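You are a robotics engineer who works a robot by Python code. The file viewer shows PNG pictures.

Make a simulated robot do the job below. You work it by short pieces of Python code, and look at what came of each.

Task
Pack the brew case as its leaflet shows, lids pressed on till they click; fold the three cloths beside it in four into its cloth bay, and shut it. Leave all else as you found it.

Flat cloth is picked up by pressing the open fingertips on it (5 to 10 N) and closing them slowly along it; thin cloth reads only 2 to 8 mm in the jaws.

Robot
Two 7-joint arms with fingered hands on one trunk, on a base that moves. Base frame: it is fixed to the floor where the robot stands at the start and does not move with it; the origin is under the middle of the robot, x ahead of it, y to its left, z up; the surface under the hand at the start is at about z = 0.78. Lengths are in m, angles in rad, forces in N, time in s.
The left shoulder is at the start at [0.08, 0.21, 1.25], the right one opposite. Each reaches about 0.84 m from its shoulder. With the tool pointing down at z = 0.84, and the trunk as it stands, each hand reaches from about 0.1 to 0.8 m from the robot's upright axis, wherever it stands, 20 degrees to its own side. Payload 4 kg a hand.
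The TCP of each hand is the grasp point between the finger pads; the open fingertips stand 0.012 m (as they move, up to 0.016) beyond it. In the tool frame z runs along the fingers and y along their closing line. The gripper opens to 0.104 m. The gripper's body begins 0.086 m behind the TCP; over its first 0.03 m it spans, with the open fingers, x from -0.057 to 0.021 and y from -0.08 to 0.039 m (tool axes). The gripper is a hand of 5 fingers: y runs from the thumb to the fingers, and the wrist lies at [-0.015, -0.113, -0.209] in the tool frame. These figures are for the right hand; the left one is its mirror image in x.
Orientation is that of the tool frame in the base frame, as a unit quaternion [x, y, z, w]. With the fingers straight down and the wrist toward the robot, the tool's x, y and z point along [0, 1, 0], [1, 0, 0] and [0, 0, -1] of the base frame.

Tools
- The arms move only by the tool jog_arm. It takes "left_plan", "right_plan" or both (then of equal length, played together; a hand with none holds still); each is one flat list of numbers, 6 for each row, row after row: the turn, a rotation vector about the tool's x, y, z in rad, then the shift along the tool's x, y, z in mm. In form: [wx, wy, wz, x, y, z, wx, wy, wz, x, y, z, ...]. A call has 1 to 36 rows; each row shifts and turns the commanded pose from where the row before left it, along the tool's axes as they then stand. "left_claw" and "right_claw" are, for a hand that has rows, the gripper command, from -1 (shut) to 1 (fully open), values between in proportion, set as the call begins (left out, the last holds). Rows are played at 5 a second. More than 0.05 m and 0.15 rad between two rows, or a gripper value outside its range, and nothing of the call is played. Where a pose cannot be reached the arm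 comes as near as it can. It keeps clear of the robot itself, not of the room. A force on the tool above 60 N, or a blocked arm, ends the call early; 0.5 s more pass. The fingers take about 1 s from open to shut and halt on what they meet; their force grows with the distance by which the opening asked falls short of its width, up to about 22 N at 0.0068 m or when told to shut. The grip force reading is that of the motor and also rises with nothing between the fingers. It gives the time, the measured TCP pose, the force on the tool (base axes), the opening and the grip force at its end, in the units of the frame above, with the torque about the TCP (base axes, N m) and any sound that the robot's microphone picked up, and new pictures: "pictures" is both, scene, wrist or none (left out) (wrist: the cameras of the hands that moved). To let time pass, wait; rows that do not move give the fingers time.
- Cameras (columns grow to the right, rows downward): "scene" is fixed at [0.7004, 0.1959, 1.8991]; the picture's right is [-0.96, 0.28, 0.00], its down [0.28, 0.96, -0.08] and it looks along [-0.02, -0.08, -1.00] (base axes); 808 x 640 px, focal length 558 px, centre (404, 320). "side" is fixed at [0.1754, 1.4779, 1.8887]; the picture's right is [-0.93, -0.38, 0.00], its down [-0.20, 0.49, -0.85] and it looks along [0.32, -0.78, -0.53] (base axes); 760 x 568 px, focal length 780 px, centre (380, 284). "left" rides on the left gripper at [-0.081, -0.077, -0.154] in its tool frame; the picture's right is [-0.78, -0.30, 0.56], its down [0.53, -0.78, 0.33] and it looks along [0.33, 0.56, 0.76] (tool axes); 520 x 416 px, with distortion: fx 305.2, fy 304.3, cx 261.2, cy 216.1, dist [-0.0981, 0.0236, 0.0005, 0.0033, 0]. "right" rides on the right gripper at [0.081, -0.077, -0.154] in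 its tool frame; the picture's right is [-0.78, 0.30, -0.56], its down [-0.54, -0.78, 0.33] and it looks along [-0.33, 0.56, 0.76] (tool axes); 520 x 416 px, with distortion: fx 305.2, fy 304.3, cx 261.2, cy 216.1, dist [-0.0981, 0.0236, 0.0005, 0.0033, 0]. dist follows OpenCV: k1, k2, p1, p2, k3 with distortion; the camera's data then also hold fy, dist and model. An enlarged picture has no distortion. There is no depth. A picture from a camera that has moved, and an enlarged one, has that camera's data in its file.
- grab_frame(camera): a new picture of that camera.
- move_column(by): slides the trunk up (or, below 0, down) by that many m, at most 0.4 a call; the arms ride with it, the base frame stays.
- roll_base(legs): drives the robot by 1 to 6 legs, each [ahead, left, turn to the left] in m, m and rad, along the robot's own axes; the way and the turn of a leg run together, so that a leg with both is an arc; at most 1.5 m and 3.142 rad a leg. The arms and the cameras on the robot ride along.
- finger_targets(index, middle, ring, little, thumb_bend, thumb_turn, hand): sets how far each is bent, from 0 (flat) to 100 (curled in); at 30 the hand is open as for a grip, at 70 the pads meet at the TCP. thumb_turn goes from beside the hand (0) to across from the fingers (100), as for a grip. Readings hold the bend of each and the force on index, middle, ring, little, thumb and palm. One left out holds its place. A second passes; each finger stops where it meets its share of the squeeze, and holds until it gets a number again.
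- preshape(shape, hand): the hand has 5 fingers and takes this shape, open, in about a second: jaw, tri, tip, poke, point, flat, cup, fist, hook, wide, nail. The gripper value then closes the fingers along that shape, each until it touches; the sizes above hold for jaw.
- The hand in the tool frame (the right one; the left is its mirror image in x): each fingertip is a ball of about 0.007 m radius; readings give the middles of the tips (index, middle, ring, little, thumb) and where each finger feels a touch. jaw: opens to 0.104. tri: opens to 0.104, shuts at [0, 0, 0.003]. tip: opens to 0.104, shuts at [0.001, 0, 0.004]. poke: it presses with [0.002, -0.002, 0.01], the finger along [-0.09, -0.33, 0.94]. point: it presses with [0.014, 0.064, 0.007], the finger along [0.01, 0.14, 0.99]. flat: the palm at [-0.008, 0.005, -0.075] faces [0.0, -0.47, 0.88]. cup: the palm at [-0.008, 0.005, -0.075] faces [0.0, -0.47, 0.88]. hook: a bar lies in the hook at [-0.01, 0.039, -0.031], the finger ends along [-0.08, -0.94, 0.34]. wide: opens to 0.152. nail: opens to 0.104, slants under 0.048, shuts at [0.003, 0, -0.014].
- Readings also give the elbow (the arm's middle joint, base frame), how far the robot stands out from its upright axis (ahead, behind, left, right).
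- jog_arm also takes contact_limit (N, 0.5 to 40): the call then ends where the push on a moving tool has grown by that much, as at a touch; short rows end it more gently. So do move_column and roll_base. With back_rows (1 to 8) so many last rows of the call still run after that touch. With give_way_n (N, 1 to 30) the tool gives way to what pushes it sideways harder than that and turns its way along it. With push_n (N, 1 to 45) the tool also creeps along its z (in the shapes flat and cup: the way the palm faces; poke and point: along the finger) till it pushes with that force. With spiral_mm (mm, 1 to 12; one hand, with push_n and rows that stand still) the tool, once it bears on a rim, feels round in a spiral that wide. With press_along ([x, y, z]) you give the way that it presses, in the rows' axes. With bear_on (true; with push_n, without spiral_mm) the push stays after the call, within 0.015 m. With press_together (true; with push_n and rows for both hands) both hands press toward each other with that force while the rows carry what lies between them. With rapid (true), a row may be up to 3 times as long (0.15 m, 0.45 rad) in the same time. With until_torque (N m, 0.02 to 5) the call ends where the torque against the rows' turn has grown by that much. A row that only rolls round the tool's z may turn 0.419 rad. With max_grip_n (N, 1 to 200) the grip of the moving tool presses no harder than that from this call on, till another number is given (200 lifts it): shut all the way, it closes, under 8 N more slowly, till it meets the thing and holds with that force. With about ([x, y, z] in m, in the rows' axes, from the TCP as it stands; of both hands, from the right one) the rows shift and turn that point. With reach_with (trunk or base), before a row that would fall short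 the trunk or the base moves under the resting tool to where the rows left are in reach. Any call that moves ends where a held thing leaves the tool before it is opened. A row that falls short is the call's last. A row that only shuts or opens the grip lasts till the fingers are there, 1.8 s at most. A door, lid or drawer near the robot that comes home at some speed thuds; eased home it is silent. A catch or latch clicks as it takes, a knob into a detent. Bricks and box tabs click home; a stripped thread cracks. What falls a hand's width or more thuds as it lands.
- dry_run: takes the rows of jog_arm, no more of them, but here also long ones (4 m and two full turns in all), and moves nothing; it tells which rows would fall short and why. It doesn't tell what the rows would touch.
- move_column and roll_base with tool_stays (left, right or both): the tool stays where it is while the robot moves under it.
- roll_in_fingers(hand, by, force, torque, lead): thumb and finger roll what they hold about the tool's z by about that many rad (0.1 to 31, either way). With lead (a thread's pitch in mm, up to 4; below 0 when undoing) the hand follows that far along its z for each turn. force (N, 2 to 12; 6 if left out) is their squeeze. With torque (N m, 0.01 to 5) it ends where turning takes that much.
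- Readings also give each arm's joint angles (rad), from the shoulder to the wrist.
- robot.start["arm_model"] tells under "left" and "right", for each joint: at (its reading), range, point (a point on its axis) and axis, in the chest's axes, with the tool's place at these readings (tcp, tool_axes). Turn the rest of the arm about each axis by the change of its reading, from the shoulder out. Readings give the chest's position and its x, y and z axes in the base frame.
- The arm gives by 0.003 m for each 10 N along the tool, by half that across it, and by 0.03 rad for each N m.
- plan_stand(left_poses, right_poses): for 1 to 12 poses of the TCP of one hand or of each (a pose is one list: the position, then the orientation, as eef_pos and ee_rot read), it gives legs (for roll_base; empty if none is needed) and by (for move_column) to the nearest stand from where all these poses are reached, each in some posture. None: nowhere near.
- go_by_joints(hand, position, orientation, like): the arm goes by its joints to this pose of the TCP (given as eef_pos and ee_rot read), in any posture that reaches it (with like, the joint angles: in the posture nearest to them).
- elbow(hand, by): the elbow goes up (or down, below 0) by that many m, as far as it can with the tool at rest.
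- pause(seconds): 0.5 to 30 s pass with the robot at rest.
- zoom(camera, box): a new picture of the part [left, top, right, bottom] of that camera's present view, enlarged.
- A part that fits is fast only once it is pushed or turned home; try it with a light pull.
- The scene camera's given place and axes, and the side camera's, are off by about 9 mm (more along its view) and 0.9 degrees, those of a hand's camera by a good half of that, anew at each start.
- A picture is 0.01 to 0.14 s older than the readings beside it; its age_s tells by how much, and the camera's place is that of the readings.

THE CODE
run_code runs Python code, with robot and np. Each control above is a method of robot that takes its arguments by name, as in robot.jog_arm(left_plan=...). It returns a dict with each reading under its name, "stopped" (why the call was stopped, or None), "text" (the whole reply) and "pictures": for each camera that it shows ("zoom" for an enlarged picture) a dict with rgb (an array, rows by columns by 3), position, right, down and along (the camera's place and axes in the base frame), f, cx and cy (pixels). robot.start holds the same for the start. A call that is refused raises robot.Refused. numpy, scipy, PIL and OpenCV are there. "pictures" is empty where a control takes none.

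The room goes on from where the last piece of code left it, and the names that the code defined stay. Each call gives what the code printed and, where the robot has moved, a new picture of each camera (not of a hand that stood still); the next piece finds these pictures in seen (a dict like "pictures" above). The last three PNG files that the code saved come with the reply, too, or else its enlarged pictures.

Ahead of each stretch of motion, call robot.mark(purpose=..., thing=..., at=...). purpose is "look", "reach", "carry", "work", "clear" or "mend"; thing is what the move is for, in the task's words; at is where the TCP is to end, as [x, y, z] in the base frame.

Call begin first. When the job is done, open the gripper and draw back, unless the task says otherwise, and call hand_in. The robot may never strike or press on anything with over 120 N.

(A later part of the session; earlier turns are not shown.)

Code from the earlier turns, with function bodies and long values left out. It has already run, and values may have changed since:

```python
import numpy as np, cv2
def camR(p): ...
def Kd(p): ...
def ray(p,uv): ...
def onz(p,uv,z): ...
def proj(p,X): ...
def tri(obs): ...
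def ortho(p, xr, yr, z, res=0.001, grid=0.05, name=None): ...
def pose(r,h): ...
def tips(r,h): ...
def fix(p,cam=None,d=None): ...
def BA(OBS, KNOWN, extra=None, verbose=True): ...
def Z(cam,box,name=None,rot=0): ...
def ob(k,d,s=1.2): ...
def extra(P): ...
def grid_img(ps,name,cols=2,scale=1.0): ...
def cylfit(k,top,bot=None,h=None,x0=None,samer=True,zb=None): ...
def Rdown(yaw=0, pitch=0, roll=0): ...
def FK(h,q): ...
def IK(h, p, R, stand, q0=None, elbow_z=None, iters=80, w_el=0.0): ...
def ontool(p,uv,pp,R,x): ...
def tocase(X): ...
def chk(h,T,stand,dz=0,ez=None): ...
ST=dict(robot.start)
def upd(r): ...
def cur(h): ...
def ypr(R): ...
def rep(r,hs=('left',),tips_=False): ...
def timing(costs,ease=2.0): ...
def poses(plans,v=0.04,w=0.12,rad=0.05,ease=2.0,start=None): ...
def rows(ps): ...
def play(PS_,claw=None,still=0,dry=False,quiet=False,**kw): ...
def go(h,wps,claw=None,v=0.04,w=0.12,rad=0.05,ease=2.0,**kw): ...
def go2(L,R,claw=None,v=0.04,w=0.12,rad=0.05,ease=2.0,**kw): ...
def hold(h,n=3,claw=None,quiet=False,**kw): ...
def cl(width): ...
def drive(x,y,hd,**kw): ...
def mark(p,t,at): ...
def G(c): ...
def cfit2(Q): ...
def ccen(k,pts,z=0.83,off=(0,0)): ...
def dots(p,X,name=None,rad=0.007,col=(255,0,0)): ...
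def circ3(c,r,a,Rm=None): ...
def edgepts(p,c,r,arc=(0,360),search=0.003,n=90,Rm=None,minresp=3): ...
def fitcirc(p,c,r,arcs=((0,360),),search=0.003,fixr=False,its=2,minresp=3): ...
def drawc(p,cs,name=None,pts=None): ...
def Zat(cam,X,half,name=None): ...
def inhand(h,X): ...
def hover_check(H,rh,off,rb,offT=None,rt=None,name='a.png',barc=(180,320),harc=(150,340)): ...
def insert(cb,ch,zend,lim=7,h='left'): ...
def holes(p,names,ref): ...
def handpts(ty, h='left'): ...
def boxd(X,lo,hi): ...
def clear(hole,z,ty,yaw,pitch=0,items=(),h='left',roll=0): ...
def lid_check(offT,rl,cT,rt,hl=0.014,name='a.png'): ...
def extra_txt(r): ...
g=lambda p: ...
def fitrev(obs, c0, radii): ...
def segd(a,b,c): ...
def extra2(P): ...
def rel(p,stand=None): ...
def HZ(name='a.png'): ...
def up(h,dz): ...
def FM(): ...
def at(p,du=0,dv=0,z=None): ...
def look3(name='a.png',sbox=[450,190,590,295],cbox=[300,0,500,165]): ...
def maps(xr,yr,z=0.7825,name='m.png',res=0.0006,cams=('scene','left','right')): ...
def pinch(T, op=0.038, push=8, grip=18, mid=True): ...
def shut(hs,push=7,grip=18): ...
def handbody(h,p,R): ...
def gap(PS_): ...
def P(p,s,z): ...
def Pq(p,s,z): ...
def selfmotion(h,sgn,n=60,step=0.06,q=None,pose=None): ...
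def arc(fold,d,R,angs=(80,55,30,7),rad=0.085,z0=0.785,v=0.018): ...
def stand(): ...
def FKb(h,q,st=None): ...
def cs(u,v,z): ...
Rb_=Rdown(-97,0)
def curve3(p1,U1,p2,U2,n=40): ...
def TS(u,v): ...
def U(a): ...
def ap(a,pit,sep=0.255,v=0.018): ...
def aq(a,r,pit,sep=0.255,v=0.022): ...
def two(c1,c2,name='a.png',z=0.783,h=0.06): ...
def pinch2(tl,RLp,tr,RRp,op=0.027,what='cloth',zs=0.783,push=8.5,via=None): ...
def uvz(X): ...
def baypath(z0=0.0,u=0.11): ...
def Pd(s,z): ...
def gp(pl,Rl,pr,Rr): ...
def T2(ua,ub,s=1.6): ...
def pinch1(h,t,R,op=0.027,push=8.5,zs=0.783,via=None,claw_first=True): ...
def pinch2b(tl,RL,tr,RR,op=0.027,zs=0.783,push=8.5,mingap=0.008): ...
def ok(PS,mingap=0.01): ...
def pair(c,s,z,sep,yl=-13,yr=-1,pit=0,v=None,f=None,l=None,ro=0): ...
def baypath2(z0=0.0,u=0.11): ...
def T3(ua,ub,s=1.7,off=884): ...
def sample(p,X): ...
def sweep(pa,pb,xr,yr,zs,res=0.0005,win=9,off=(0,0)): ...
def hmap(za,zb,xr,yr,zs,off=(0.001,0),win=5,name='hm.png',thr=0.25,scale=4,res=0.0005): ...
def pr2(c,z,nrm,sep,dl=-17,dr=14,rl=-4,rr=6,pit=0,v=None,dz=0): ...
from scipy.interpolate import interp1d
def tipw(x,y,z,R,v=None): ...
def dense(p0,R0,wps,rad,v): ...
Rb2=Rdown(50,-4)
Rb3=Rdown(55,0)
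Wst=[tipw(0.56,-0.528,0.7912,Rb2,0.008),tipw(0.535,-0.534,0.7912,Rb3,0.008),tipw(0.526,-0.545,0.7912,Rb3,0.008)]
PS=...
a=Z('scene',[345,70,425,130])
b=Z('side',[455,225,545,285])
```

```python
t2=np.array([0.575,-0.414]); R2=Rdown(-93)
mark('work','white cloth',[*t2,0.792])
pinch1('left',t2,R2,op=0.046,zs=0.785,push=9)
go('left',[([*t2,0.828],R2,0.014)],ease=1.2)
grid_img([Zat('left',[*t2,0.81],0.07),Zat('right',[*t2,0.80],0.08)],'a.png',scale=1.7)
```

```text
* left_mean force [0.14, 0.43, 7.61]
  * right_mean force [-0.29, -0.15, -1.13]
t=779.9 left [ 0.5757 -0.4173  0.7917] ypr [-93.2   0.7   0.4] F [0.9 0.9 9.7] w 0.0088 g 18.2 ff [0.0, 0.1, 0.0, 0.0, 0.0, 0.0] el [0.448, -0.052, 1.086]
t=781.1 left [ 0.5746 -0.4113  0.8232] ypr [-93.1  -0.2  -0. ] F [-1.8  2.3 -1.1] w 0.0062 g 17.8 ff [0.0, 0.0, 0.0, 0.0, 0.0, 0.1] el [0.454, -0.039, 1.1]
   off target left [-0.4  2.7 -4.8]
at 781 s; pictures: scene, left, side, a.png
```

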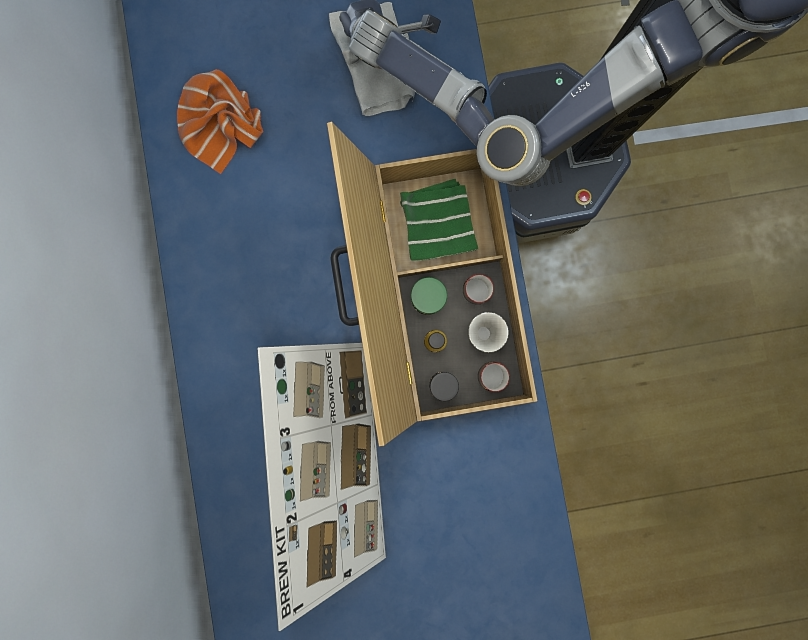

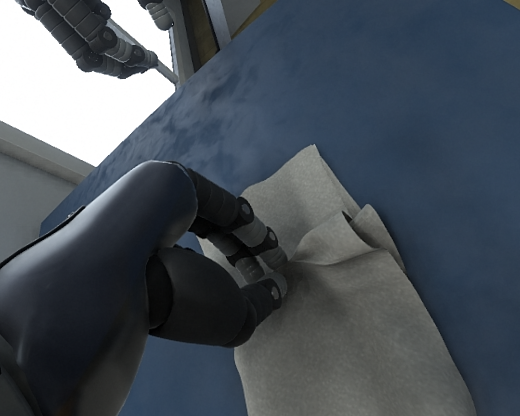

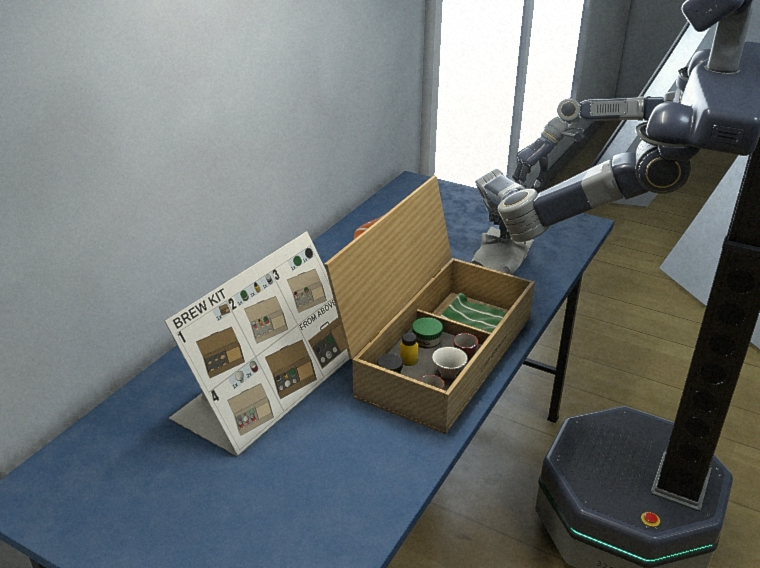

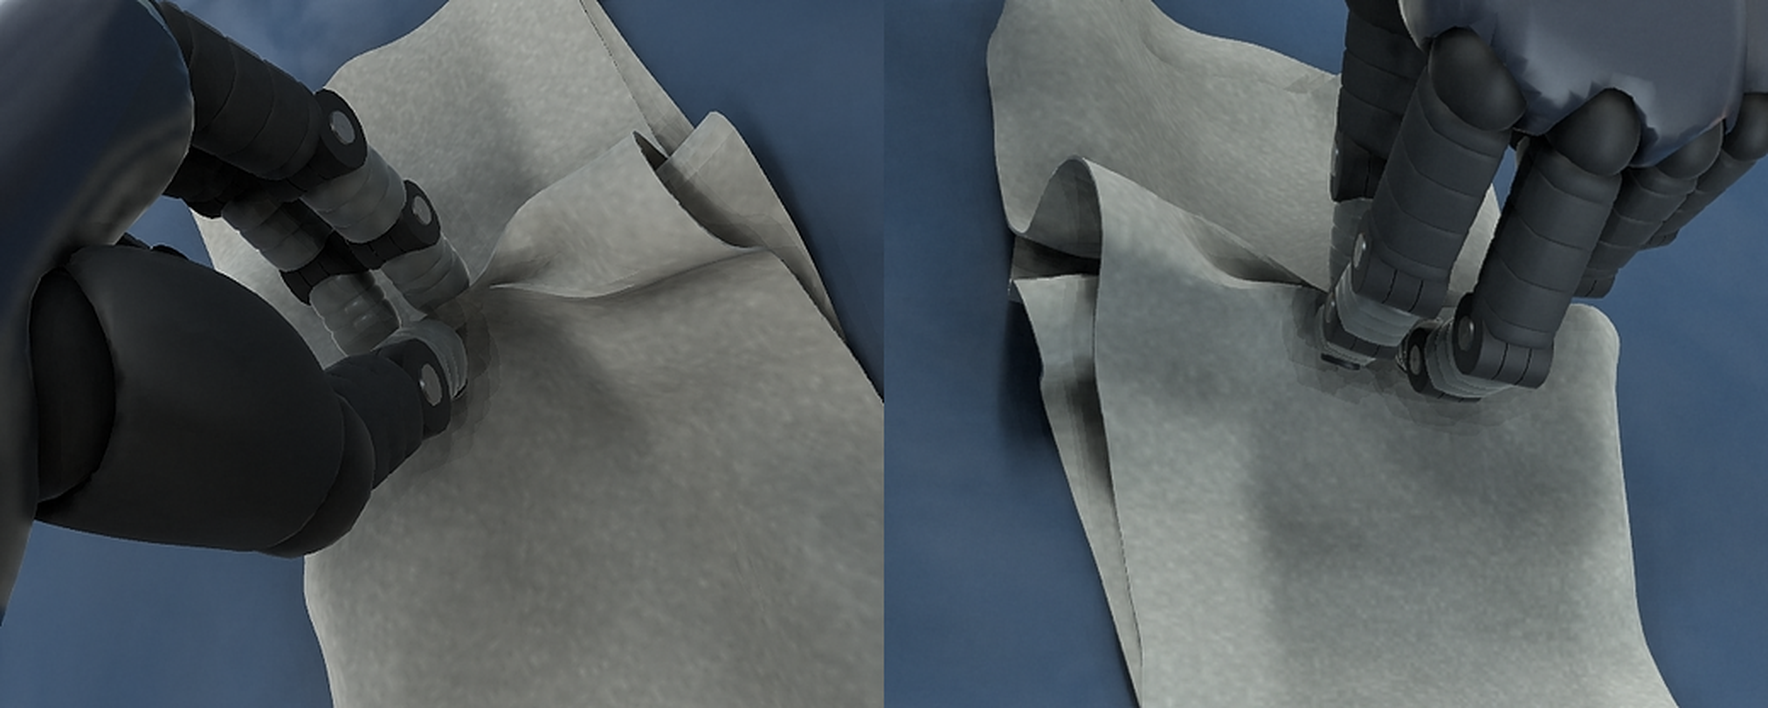

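```python
t3=np.array([0.574,-0.414])
go('left',[([*t3,0.815],R2,0.005),([*t3,0.7965],R2,0.008)],claw=cl(0.028),max_grip_n=200,ease=1.2,rad=0.003)
a1=Zat('left',[*t2,0.80],0.07); b1=Zat('right',[*t2,0.80],0.08)
grid_img([a1,b1],'a.png',scale=1.7)
```

```text
t=782.6 left [ 0.5744 -0.4136  0.7965] ypr [-93.1  -0.2  -0. ] F [-0.2  1.1  1.3] w 0.0301 g 0.1 ff [0.0, 0.0, 0.0, 0.1, 0.1, 0.0] el [0.45, -0.049, 1.091]
at 783 s; pictures: scene, left, side, a.png
```

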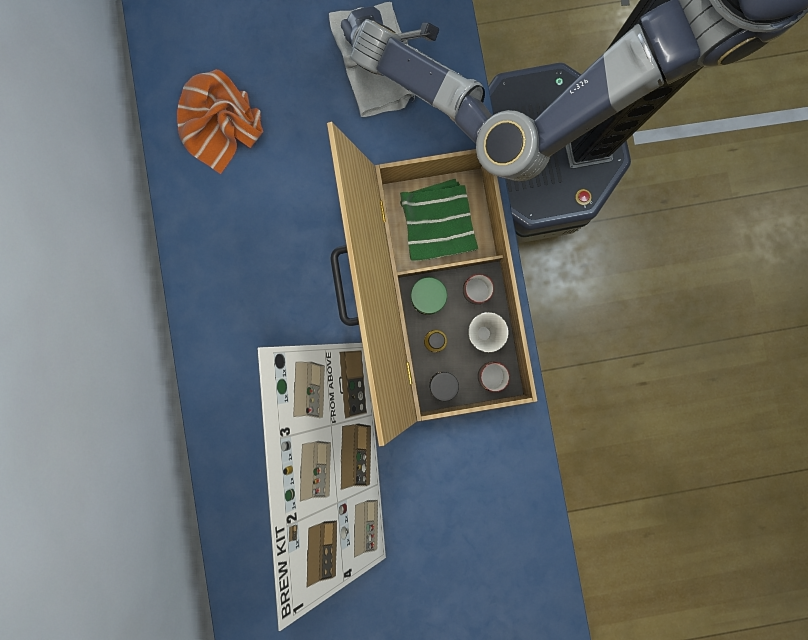

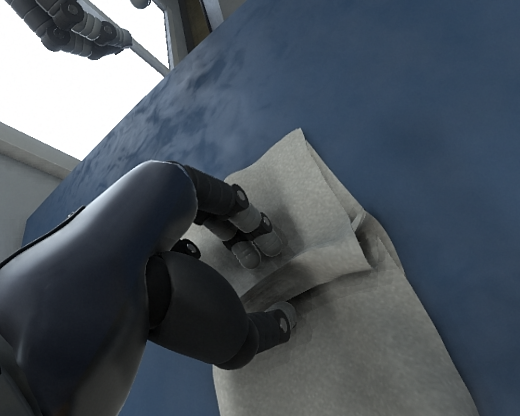

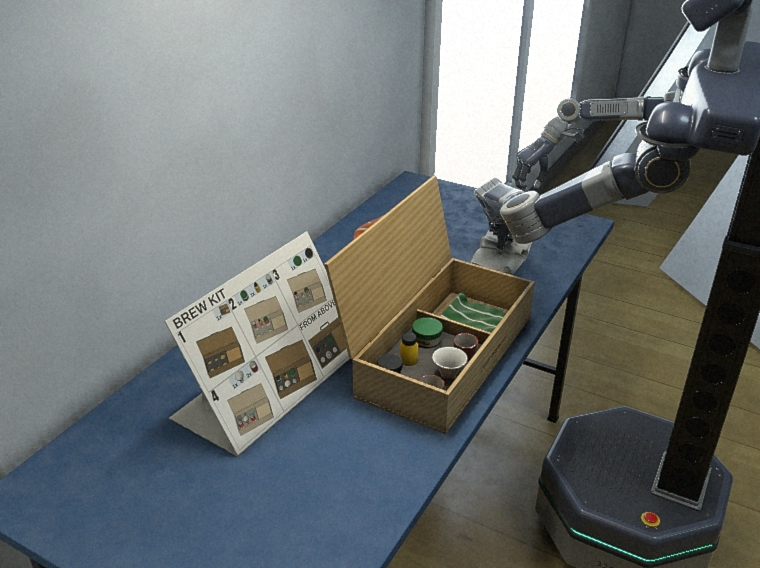

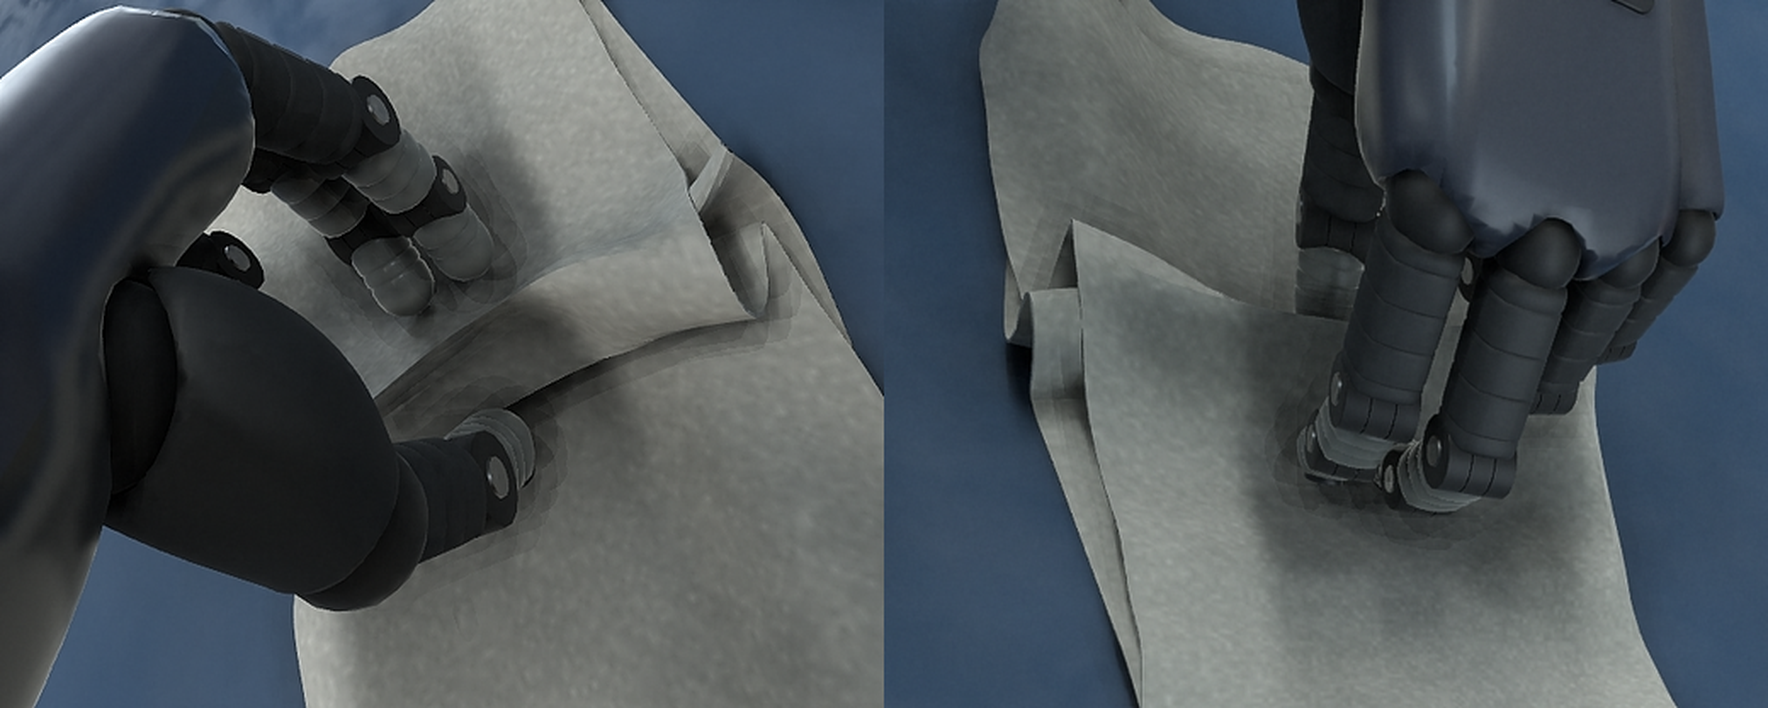

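```python
fa,fb=fix(a1),fix(b1)
def curvematch(fa,ca,fb,cb):
    dd=interp1d(np.arange(len(ca)),np.array(ca,float),axis=0)(np.linspace(0,len(ca)-1,100))
    for q in cb:
        rs=[tri([(fa,d_),(fb,np.array(q,float))]) for d_ in dd]; i=int(np.argmin([sum(r_[1]) for r_ in rs])); print(np.round(rs[i][0],4),np.round(rs[i][1],1),i)
curvematch(fa,np.array([(755,318),(690,330),(620,355),(520,400)])/1.7,fb,(np.array([(1075,220),(1150,255),(1230,297),(1290,313)])-[884,0])/1.7)
print(tri([(fa,np.array([722,150])/1.7),(fb,np.array([1030-884,294])/1.7)]))
_=hmap(fa,fb,(0.49,0.62),(-0.47,-0.36),np.arange(0.776,0.825,0.0005),scale=3.6,off=(0.0005,0),win=5)
print(np.round([cur('left')[0]+cur('left')[1].apply(t) for t in ST['left_fingertips']],4))
```

```text
[ 0.5211 -0.3852  0.8036] [0. 0.] 7
[ 0.5354 -0.3902  0.8022] [0.2 0.2] 48
[ 0.5528 -0.3945  0.7978] [0.1 0.1] 80
[ 0.5662 -0.3965  0.7974] [1.  0.8] 99
(array([ 0.5072, -0.4111,  0.8072]), [0.9008555917216794, 0.8534005263577702])
[[ 0.5641 -0.4344  0.792 ]
 [ 0.5827 -0.4347  0.7925]
 [ 0.6002 -0.4088  0.8521]
 [ 0.6121 -0.4082  0.8572]
 [ 0.5752 -0.3918  0.7937]]
at 783 s; pictures: hm.png
```

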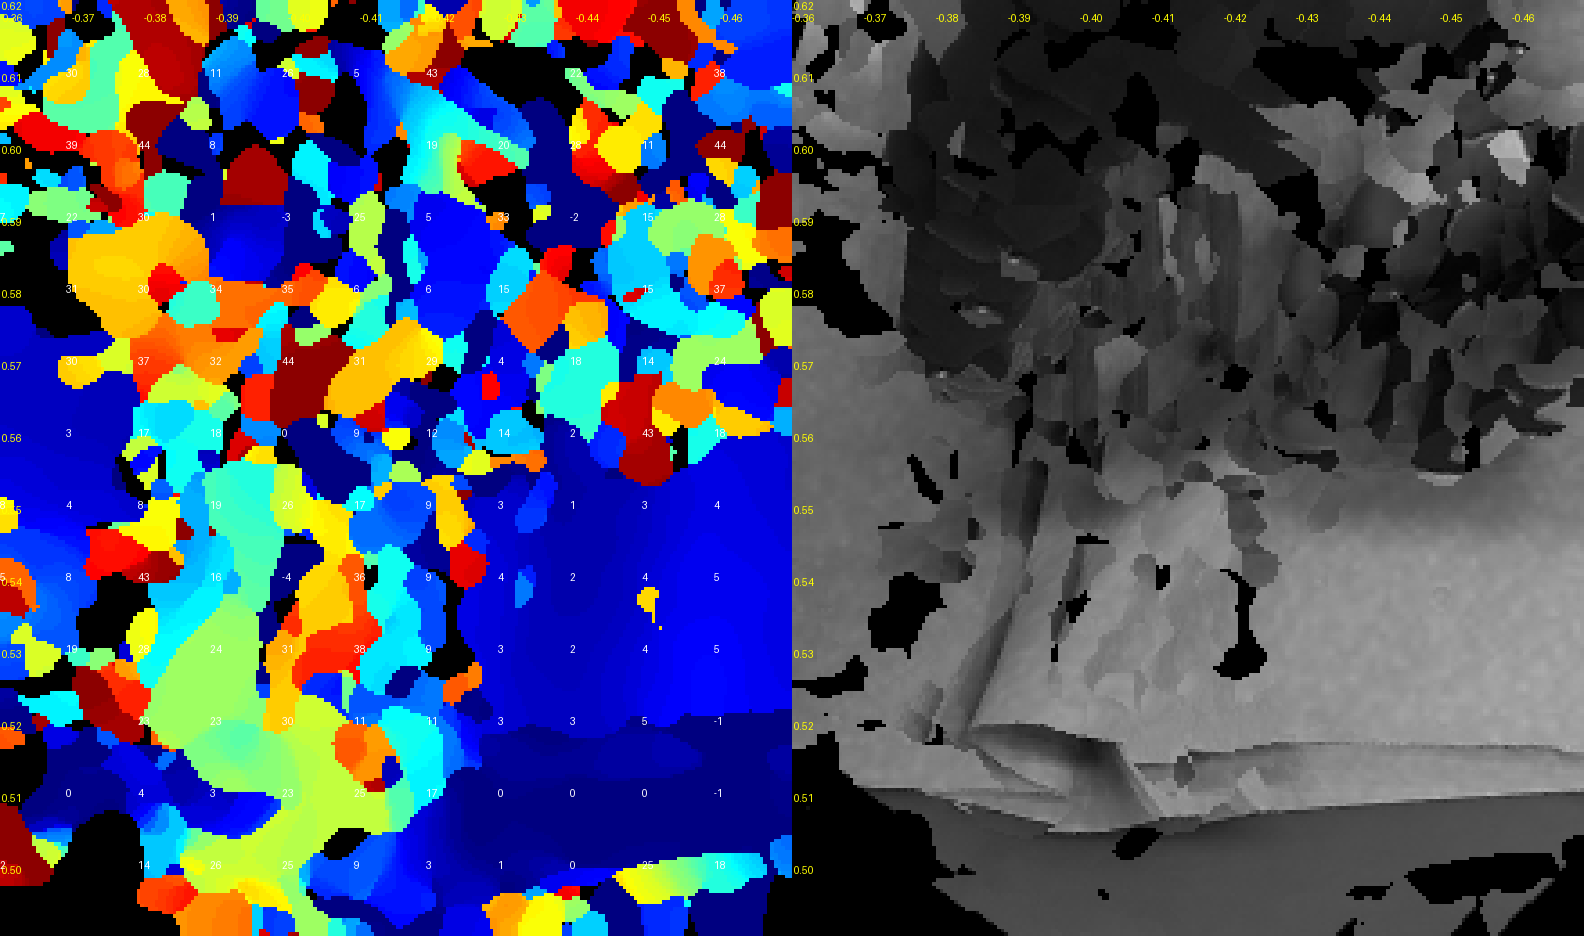

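```python
go('left',[([0.574,-0.4125,0.7945],R2,0.004)],ease=1,quiet=True)
hold('left',2,claw=cl(0.013),quiet=True)
hold('left',3,claw=-1,max_grip_n=18)
a1=Zat('left',[*t2,0.80],0.07)
mark('carry','white cloth',list(cs(0.11,0.138,0.83)))
go('left',[([0.574,-0.4125,0.87],R2,0.018)],ease=1.3)
grid_img([a1,Zat('left',[*t2,0.85],0.07),Zat('right',[*t2,0.83],0.09)],'a.png',cols=3,scale=1.2)
```

```text
* left_mean force [-0.6, 2.62, -0.06]
  * right_mean force [-2.28, 0.22, -1.16]
t=785.3 left [ 0.5737 -0.4129  0.7944] ypr [-93.1  -0.2  -0. ] F [-0.6  2.7 -0.1] w 0.0081 g 17.2 ff [0.0, 0.1, 0.1, 0.1, 0.0, 0.0] el [0.449, -0.049, 1.089]
t=787.0 left [ 0.5743 -0.4118  0.8697] ypr [-93.1  -0.2  -0. ] F [-0.5  1.7 -3.1] w 0.0079 g 18.1 ff [0.1, 0.1, 0.0, 0.0, 0.0, 0.0] el [0.466, -0.03, 1.125]
at 787 s; pictures: scene, left, side, a.png
```

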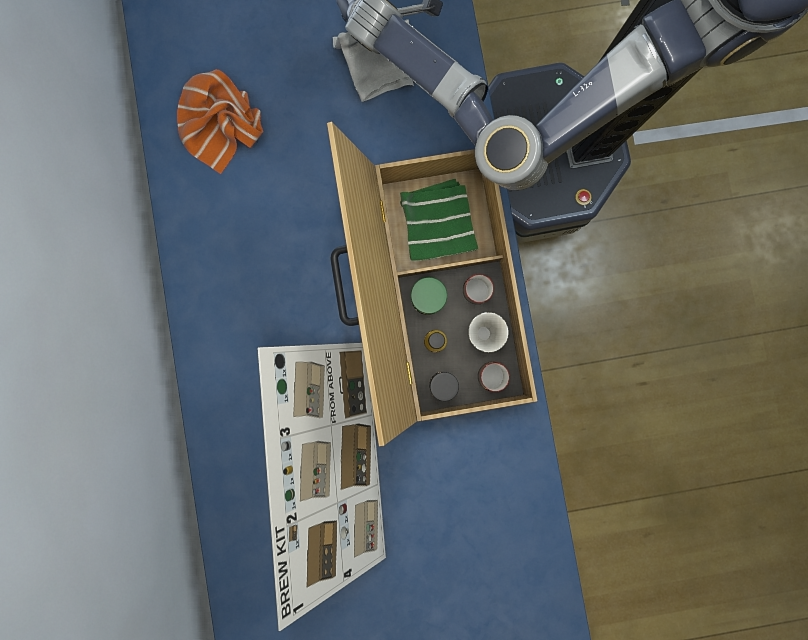

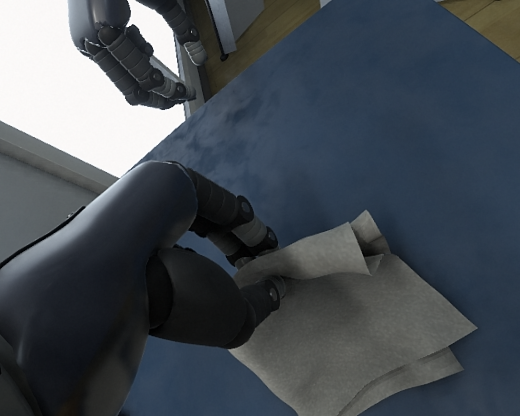

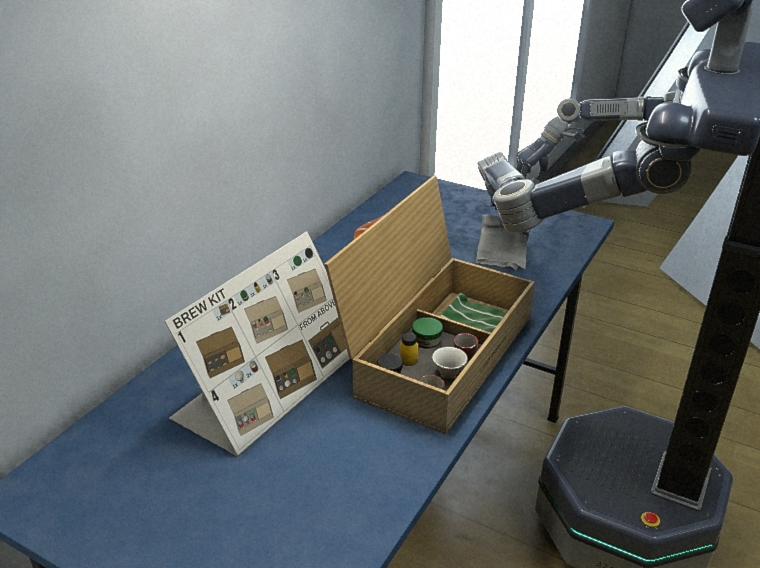

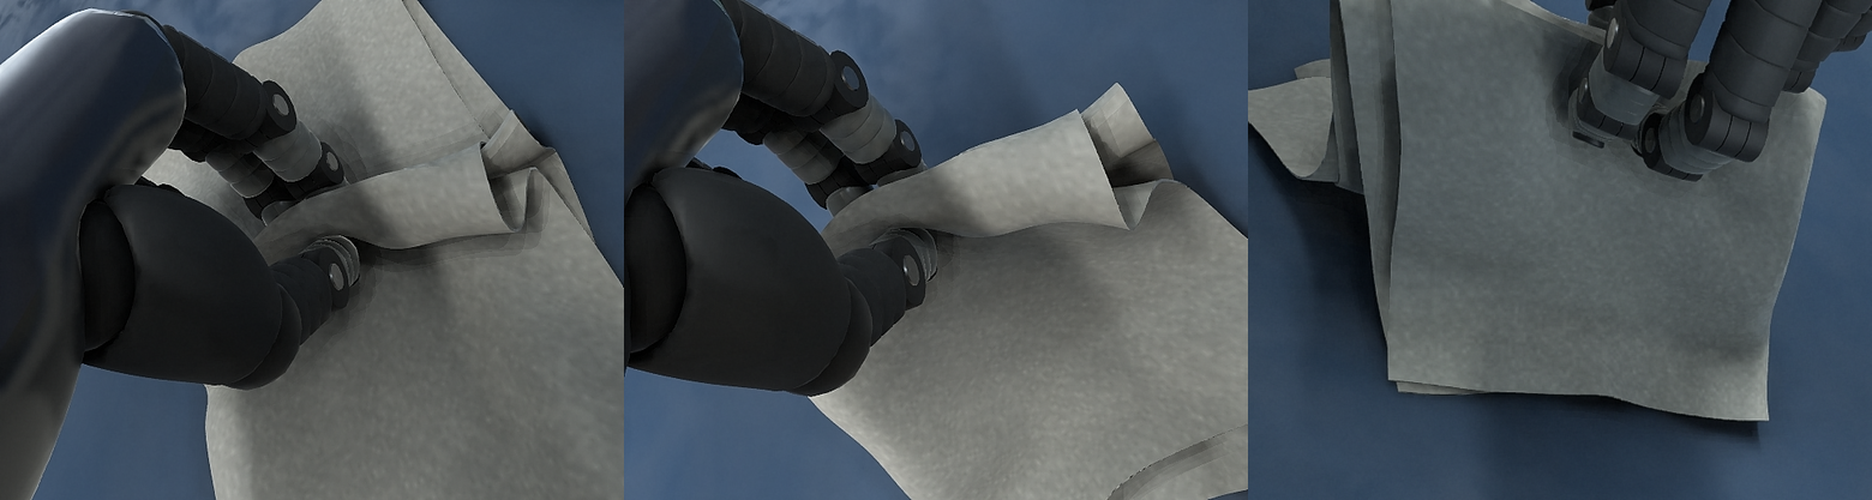

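```python
PS=poses({'left':[([0.574,-0.405,0.94],R2,0.02),(cs(0.11,-0.11,0.972),Rb_,0.022)]},rad=0.04,ease=1.5)
if ok(PS):
    play(PS,still=2)
    pc=cur('left')[0]
    grid_img([Zat('left',pc-[0,0,0.05],0.09),Zat('right',pc-[0,0,0.06],0.10),Zat('side',pc-[0,0,0.06],0.11),Zat('scene',pc-[0,0,0.06],0.11)],'a.png',cols=2,scale=1.15)
```

```text
gap 0.132
dry 13 rows: every row is in reach
  * left_mean force [-0.76, 1.17, -1.0]
  * right_mean force [-0.99, -1.32, -0.67]
t=790.7 left [ 0.526  -0.2514  0.9719] ypr [-96.8   0.5  -0.3] F [-0.7  1.2 -0.8] w 0.0079 g 18.3 ff [0.1, 0.0, 0.0, 0.0, 0.0, 0.1] el [0.396, 0.118, 1.158]
Traceback (most recent call last):
  File "code287", line 5, in <module>
    grid_img([Zat('left',pc-[0,0,0.05],0.09),Zat('right',pc-[0,0,0.06],0.10),Zat('side',pc-[0,0,0.06],0.11),Zat('scene',pc-[0,0,0.06],0.11)],'a.png',cols=2,scale=1.15)
                                             ~~~^^^^^^^^^^^^^^^^^^^^^^^^^^^^
  File "code9", line 48, in Z
    p=robot.zoom(camera=cam,box=[int(b) for b in box])['pictures']['zoom']; p['cam']=cam
      ~~~~~~~~~~^^^^^^^^^^^^^^^^^^^^^^^^^^^^^^^^^^^^^^
Refused: -54 is not a number from 0 to 416
at 791 s; pictures: scene, left, side, 1443_zoom.png
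```

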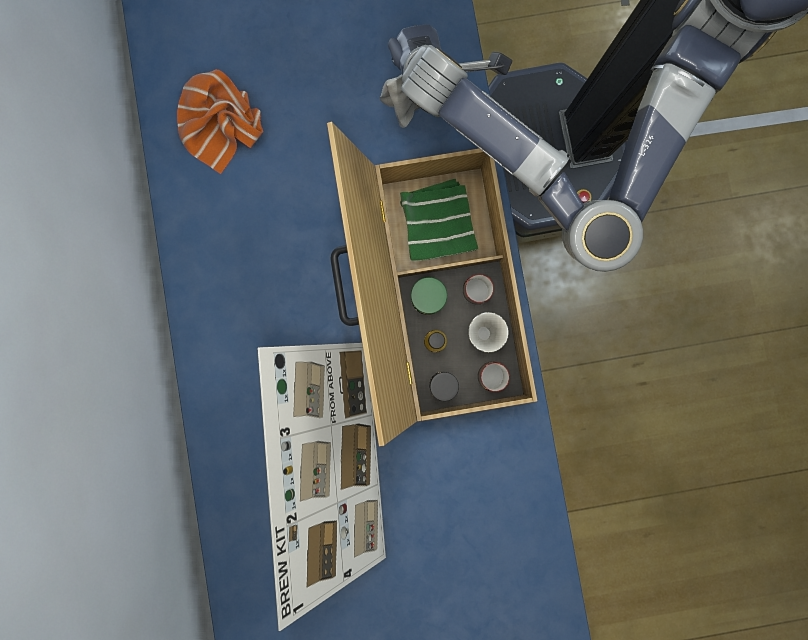

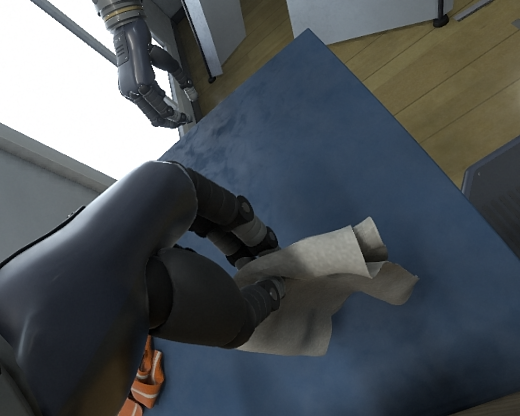

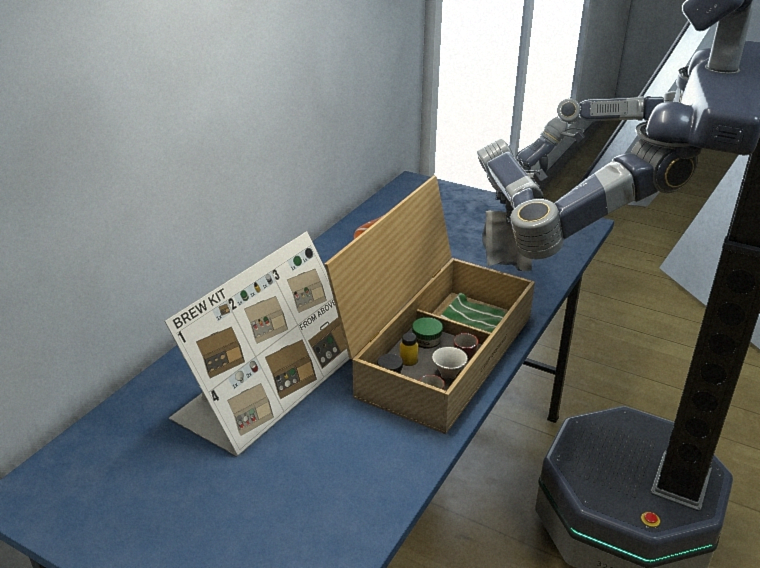

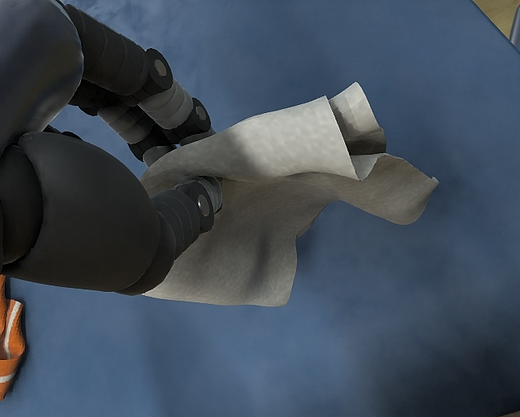

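```python
grid_img([Z('side',[470,195,560,285]),Z('scene',[370,65,450,135])],'a.png',cols=2,scale=1.15)
```

```text
at 794 s; pictures: a.png
```

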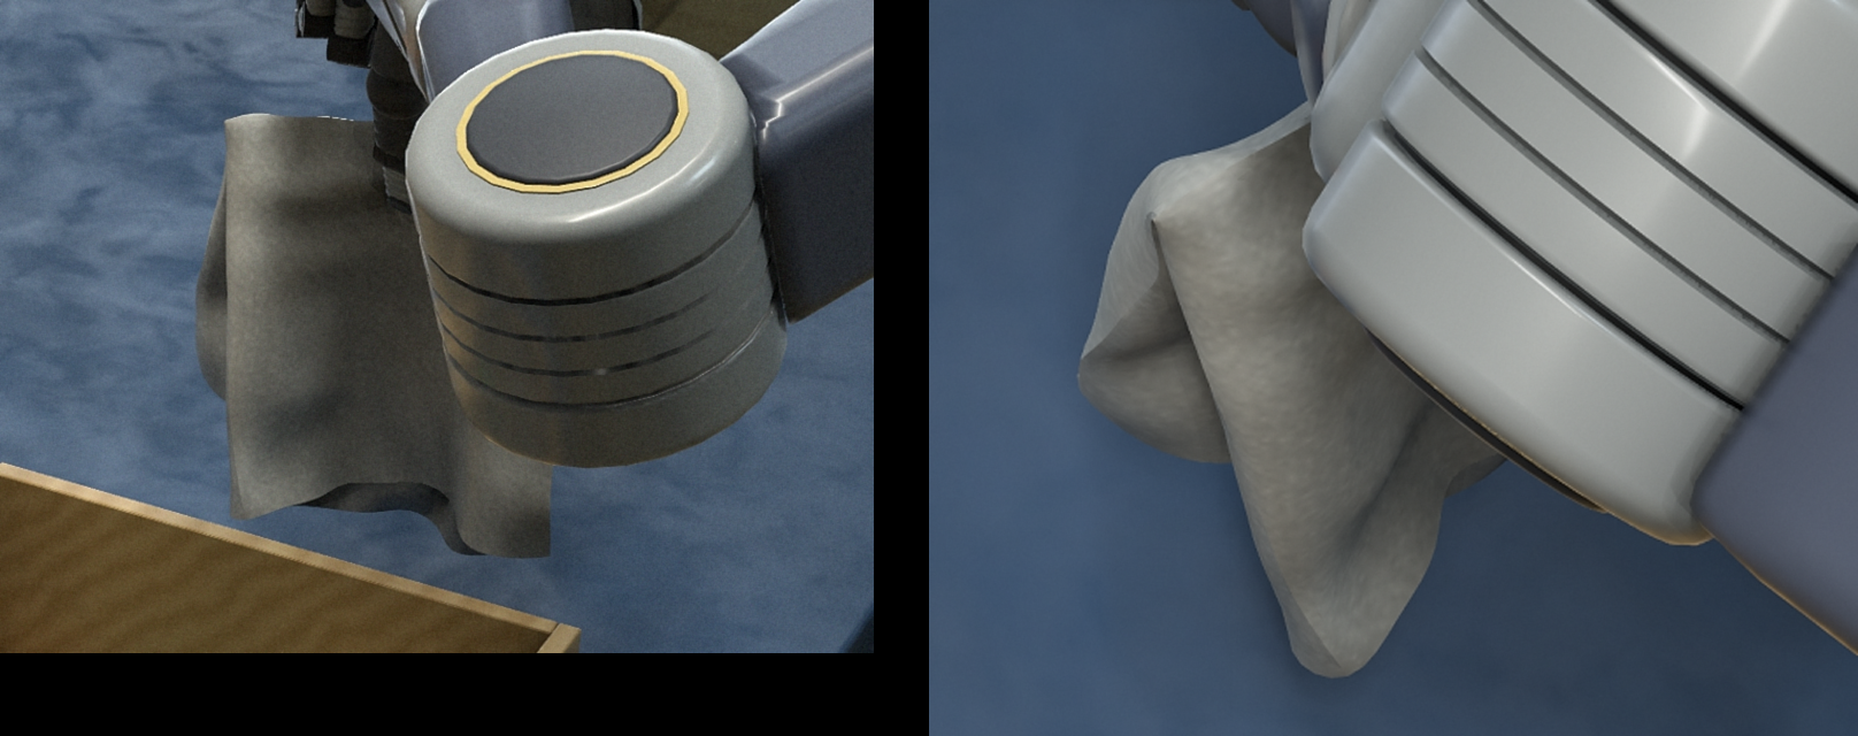

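```python
z0=0.011
W=baypath2(z0)+[(cs(0.11,0.138,0.816+z0),Rdown(-97,12),0.01)]
PS=poses({'left':W},rad=0.02,ease=1.5)
if ok(PS):
    play(PS)
    grid_img([G('left'),Z('scene',[370,150,510,280]),Z('side',[420,250,540,345])],'a.png',cols=3,scale=0.8)
```

```text
gap 0.305
dry 25 rows: every row is in reach
t=799.7 left [ 0.5585 -0.005   0.8271] ypr [-97.2  11.9   0.2] F [-3.1  1.9  0.1] w 0.0079 g 17.9 ff [0.0, 0.0, 0.0, 0.0, 0.1, 0.0] el [0.3, 0.146, 1.092]
at 800 s; pictures: scene, left, side, a.png
```

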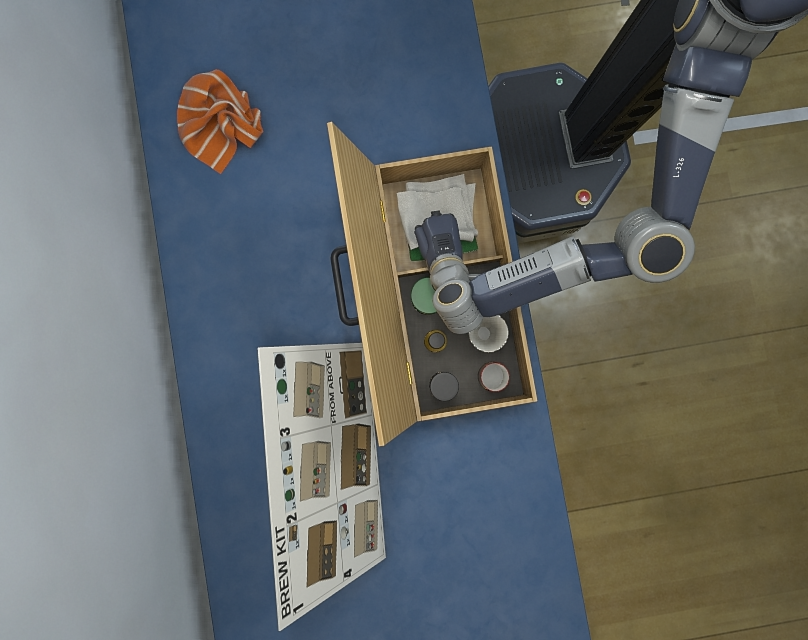

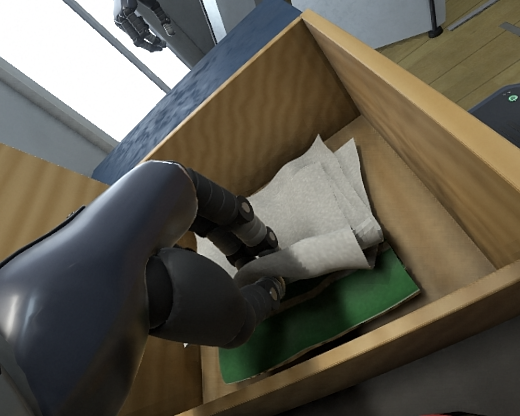

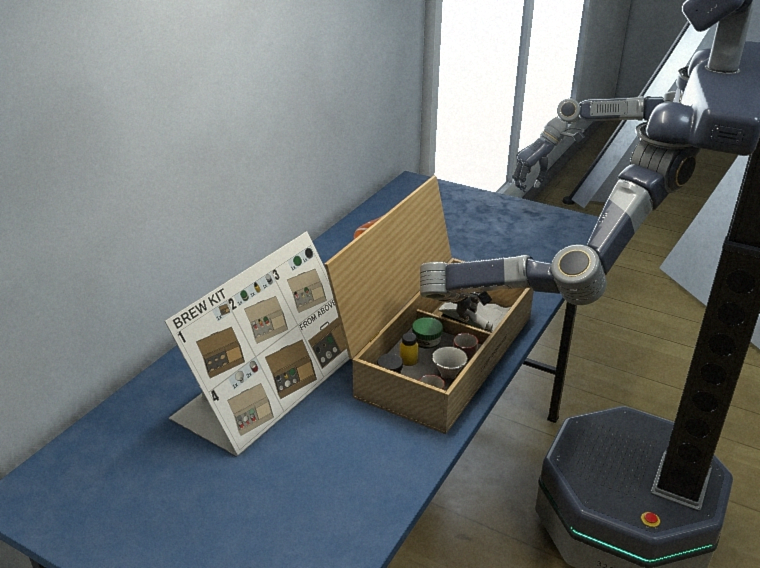

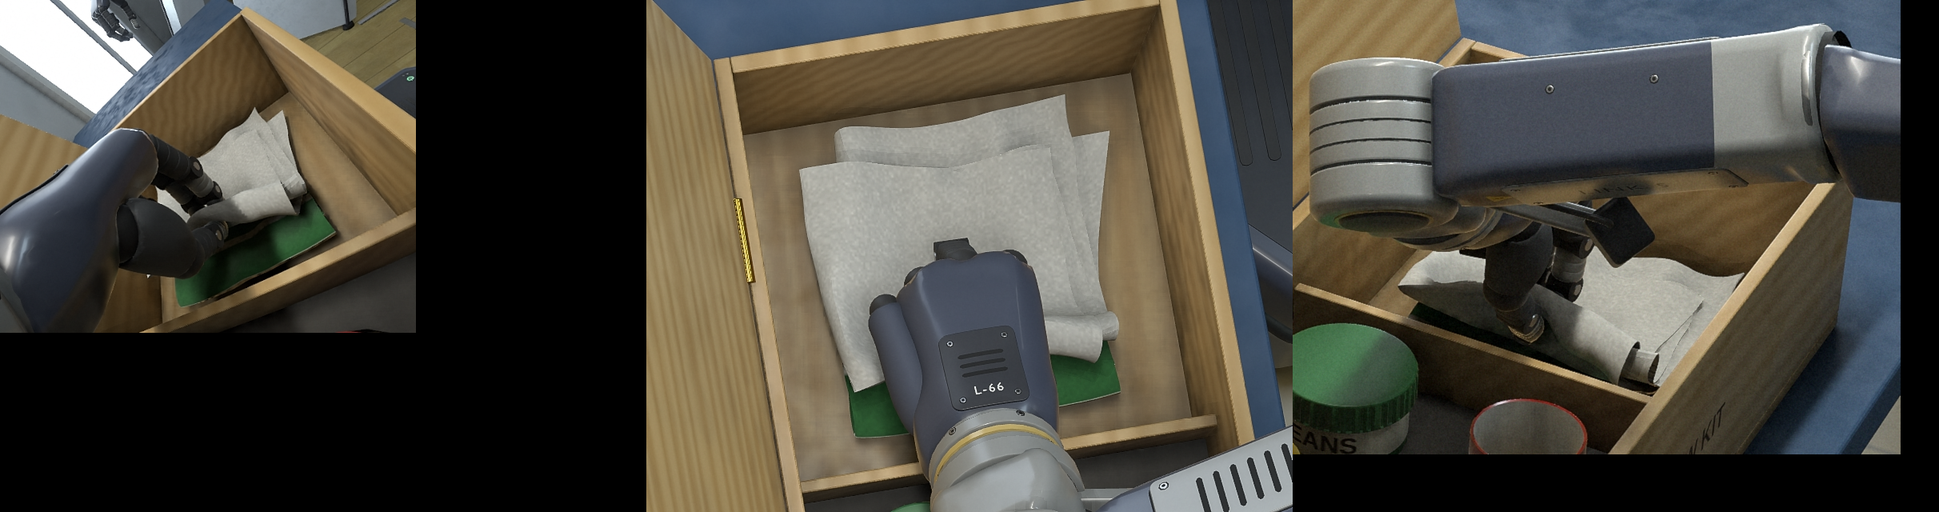

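```python
mark('clear','white cloth',list(cs(0.11,-0.10,0.955)))
go('left',[(cs(0.11,0.142,0.83),Rdown(-97,12),0.003),(cs(0.11,0.144,0.845+z0),Rdown(-97,12),0.008)],claw=cl(0.042),max_grip_n=200,ease=1.1,rad=0.003)
a1=G('left')
go('left',[(cs(0.105,0.125,0.905),Rdown(-97,8),0.02),(cs(0.10,0.04,0.96),Rb_,0.03),(cs(0.11,-0.10,0.955),Rdown(-80),0.03)],rad=0.04,ease=1.5)
grid_img([Z('scene',[370,150,510,280]),Z('side',[420,250,540,345])],'a.png',cols=2,scale=1.15)
```

```text
t=801.9 left [0.5581 0.0002 0.8556] ypr [-97.   11.9   0.2] F [-1.9  2.5 -2.5] w 0.0429 g 0.0 ff [0.1, 0.0, 0.1, 0.0, 0.1, 0.0] el [0.296, 0.156, 1.105]
t=805.5 left [ 0.5273 -0.242   0.9556] ypr [-79.9  -0.1  -0.1] F [-0.1  1.8 -0.6] w 0.0429 g 0.1 ff [0.1, 0.0, 0.1, 0.0, 0.0, 0.0] el [0.376, 0.137, 1.159]
at 806 s; pictures: scene, left, side, a.png
```

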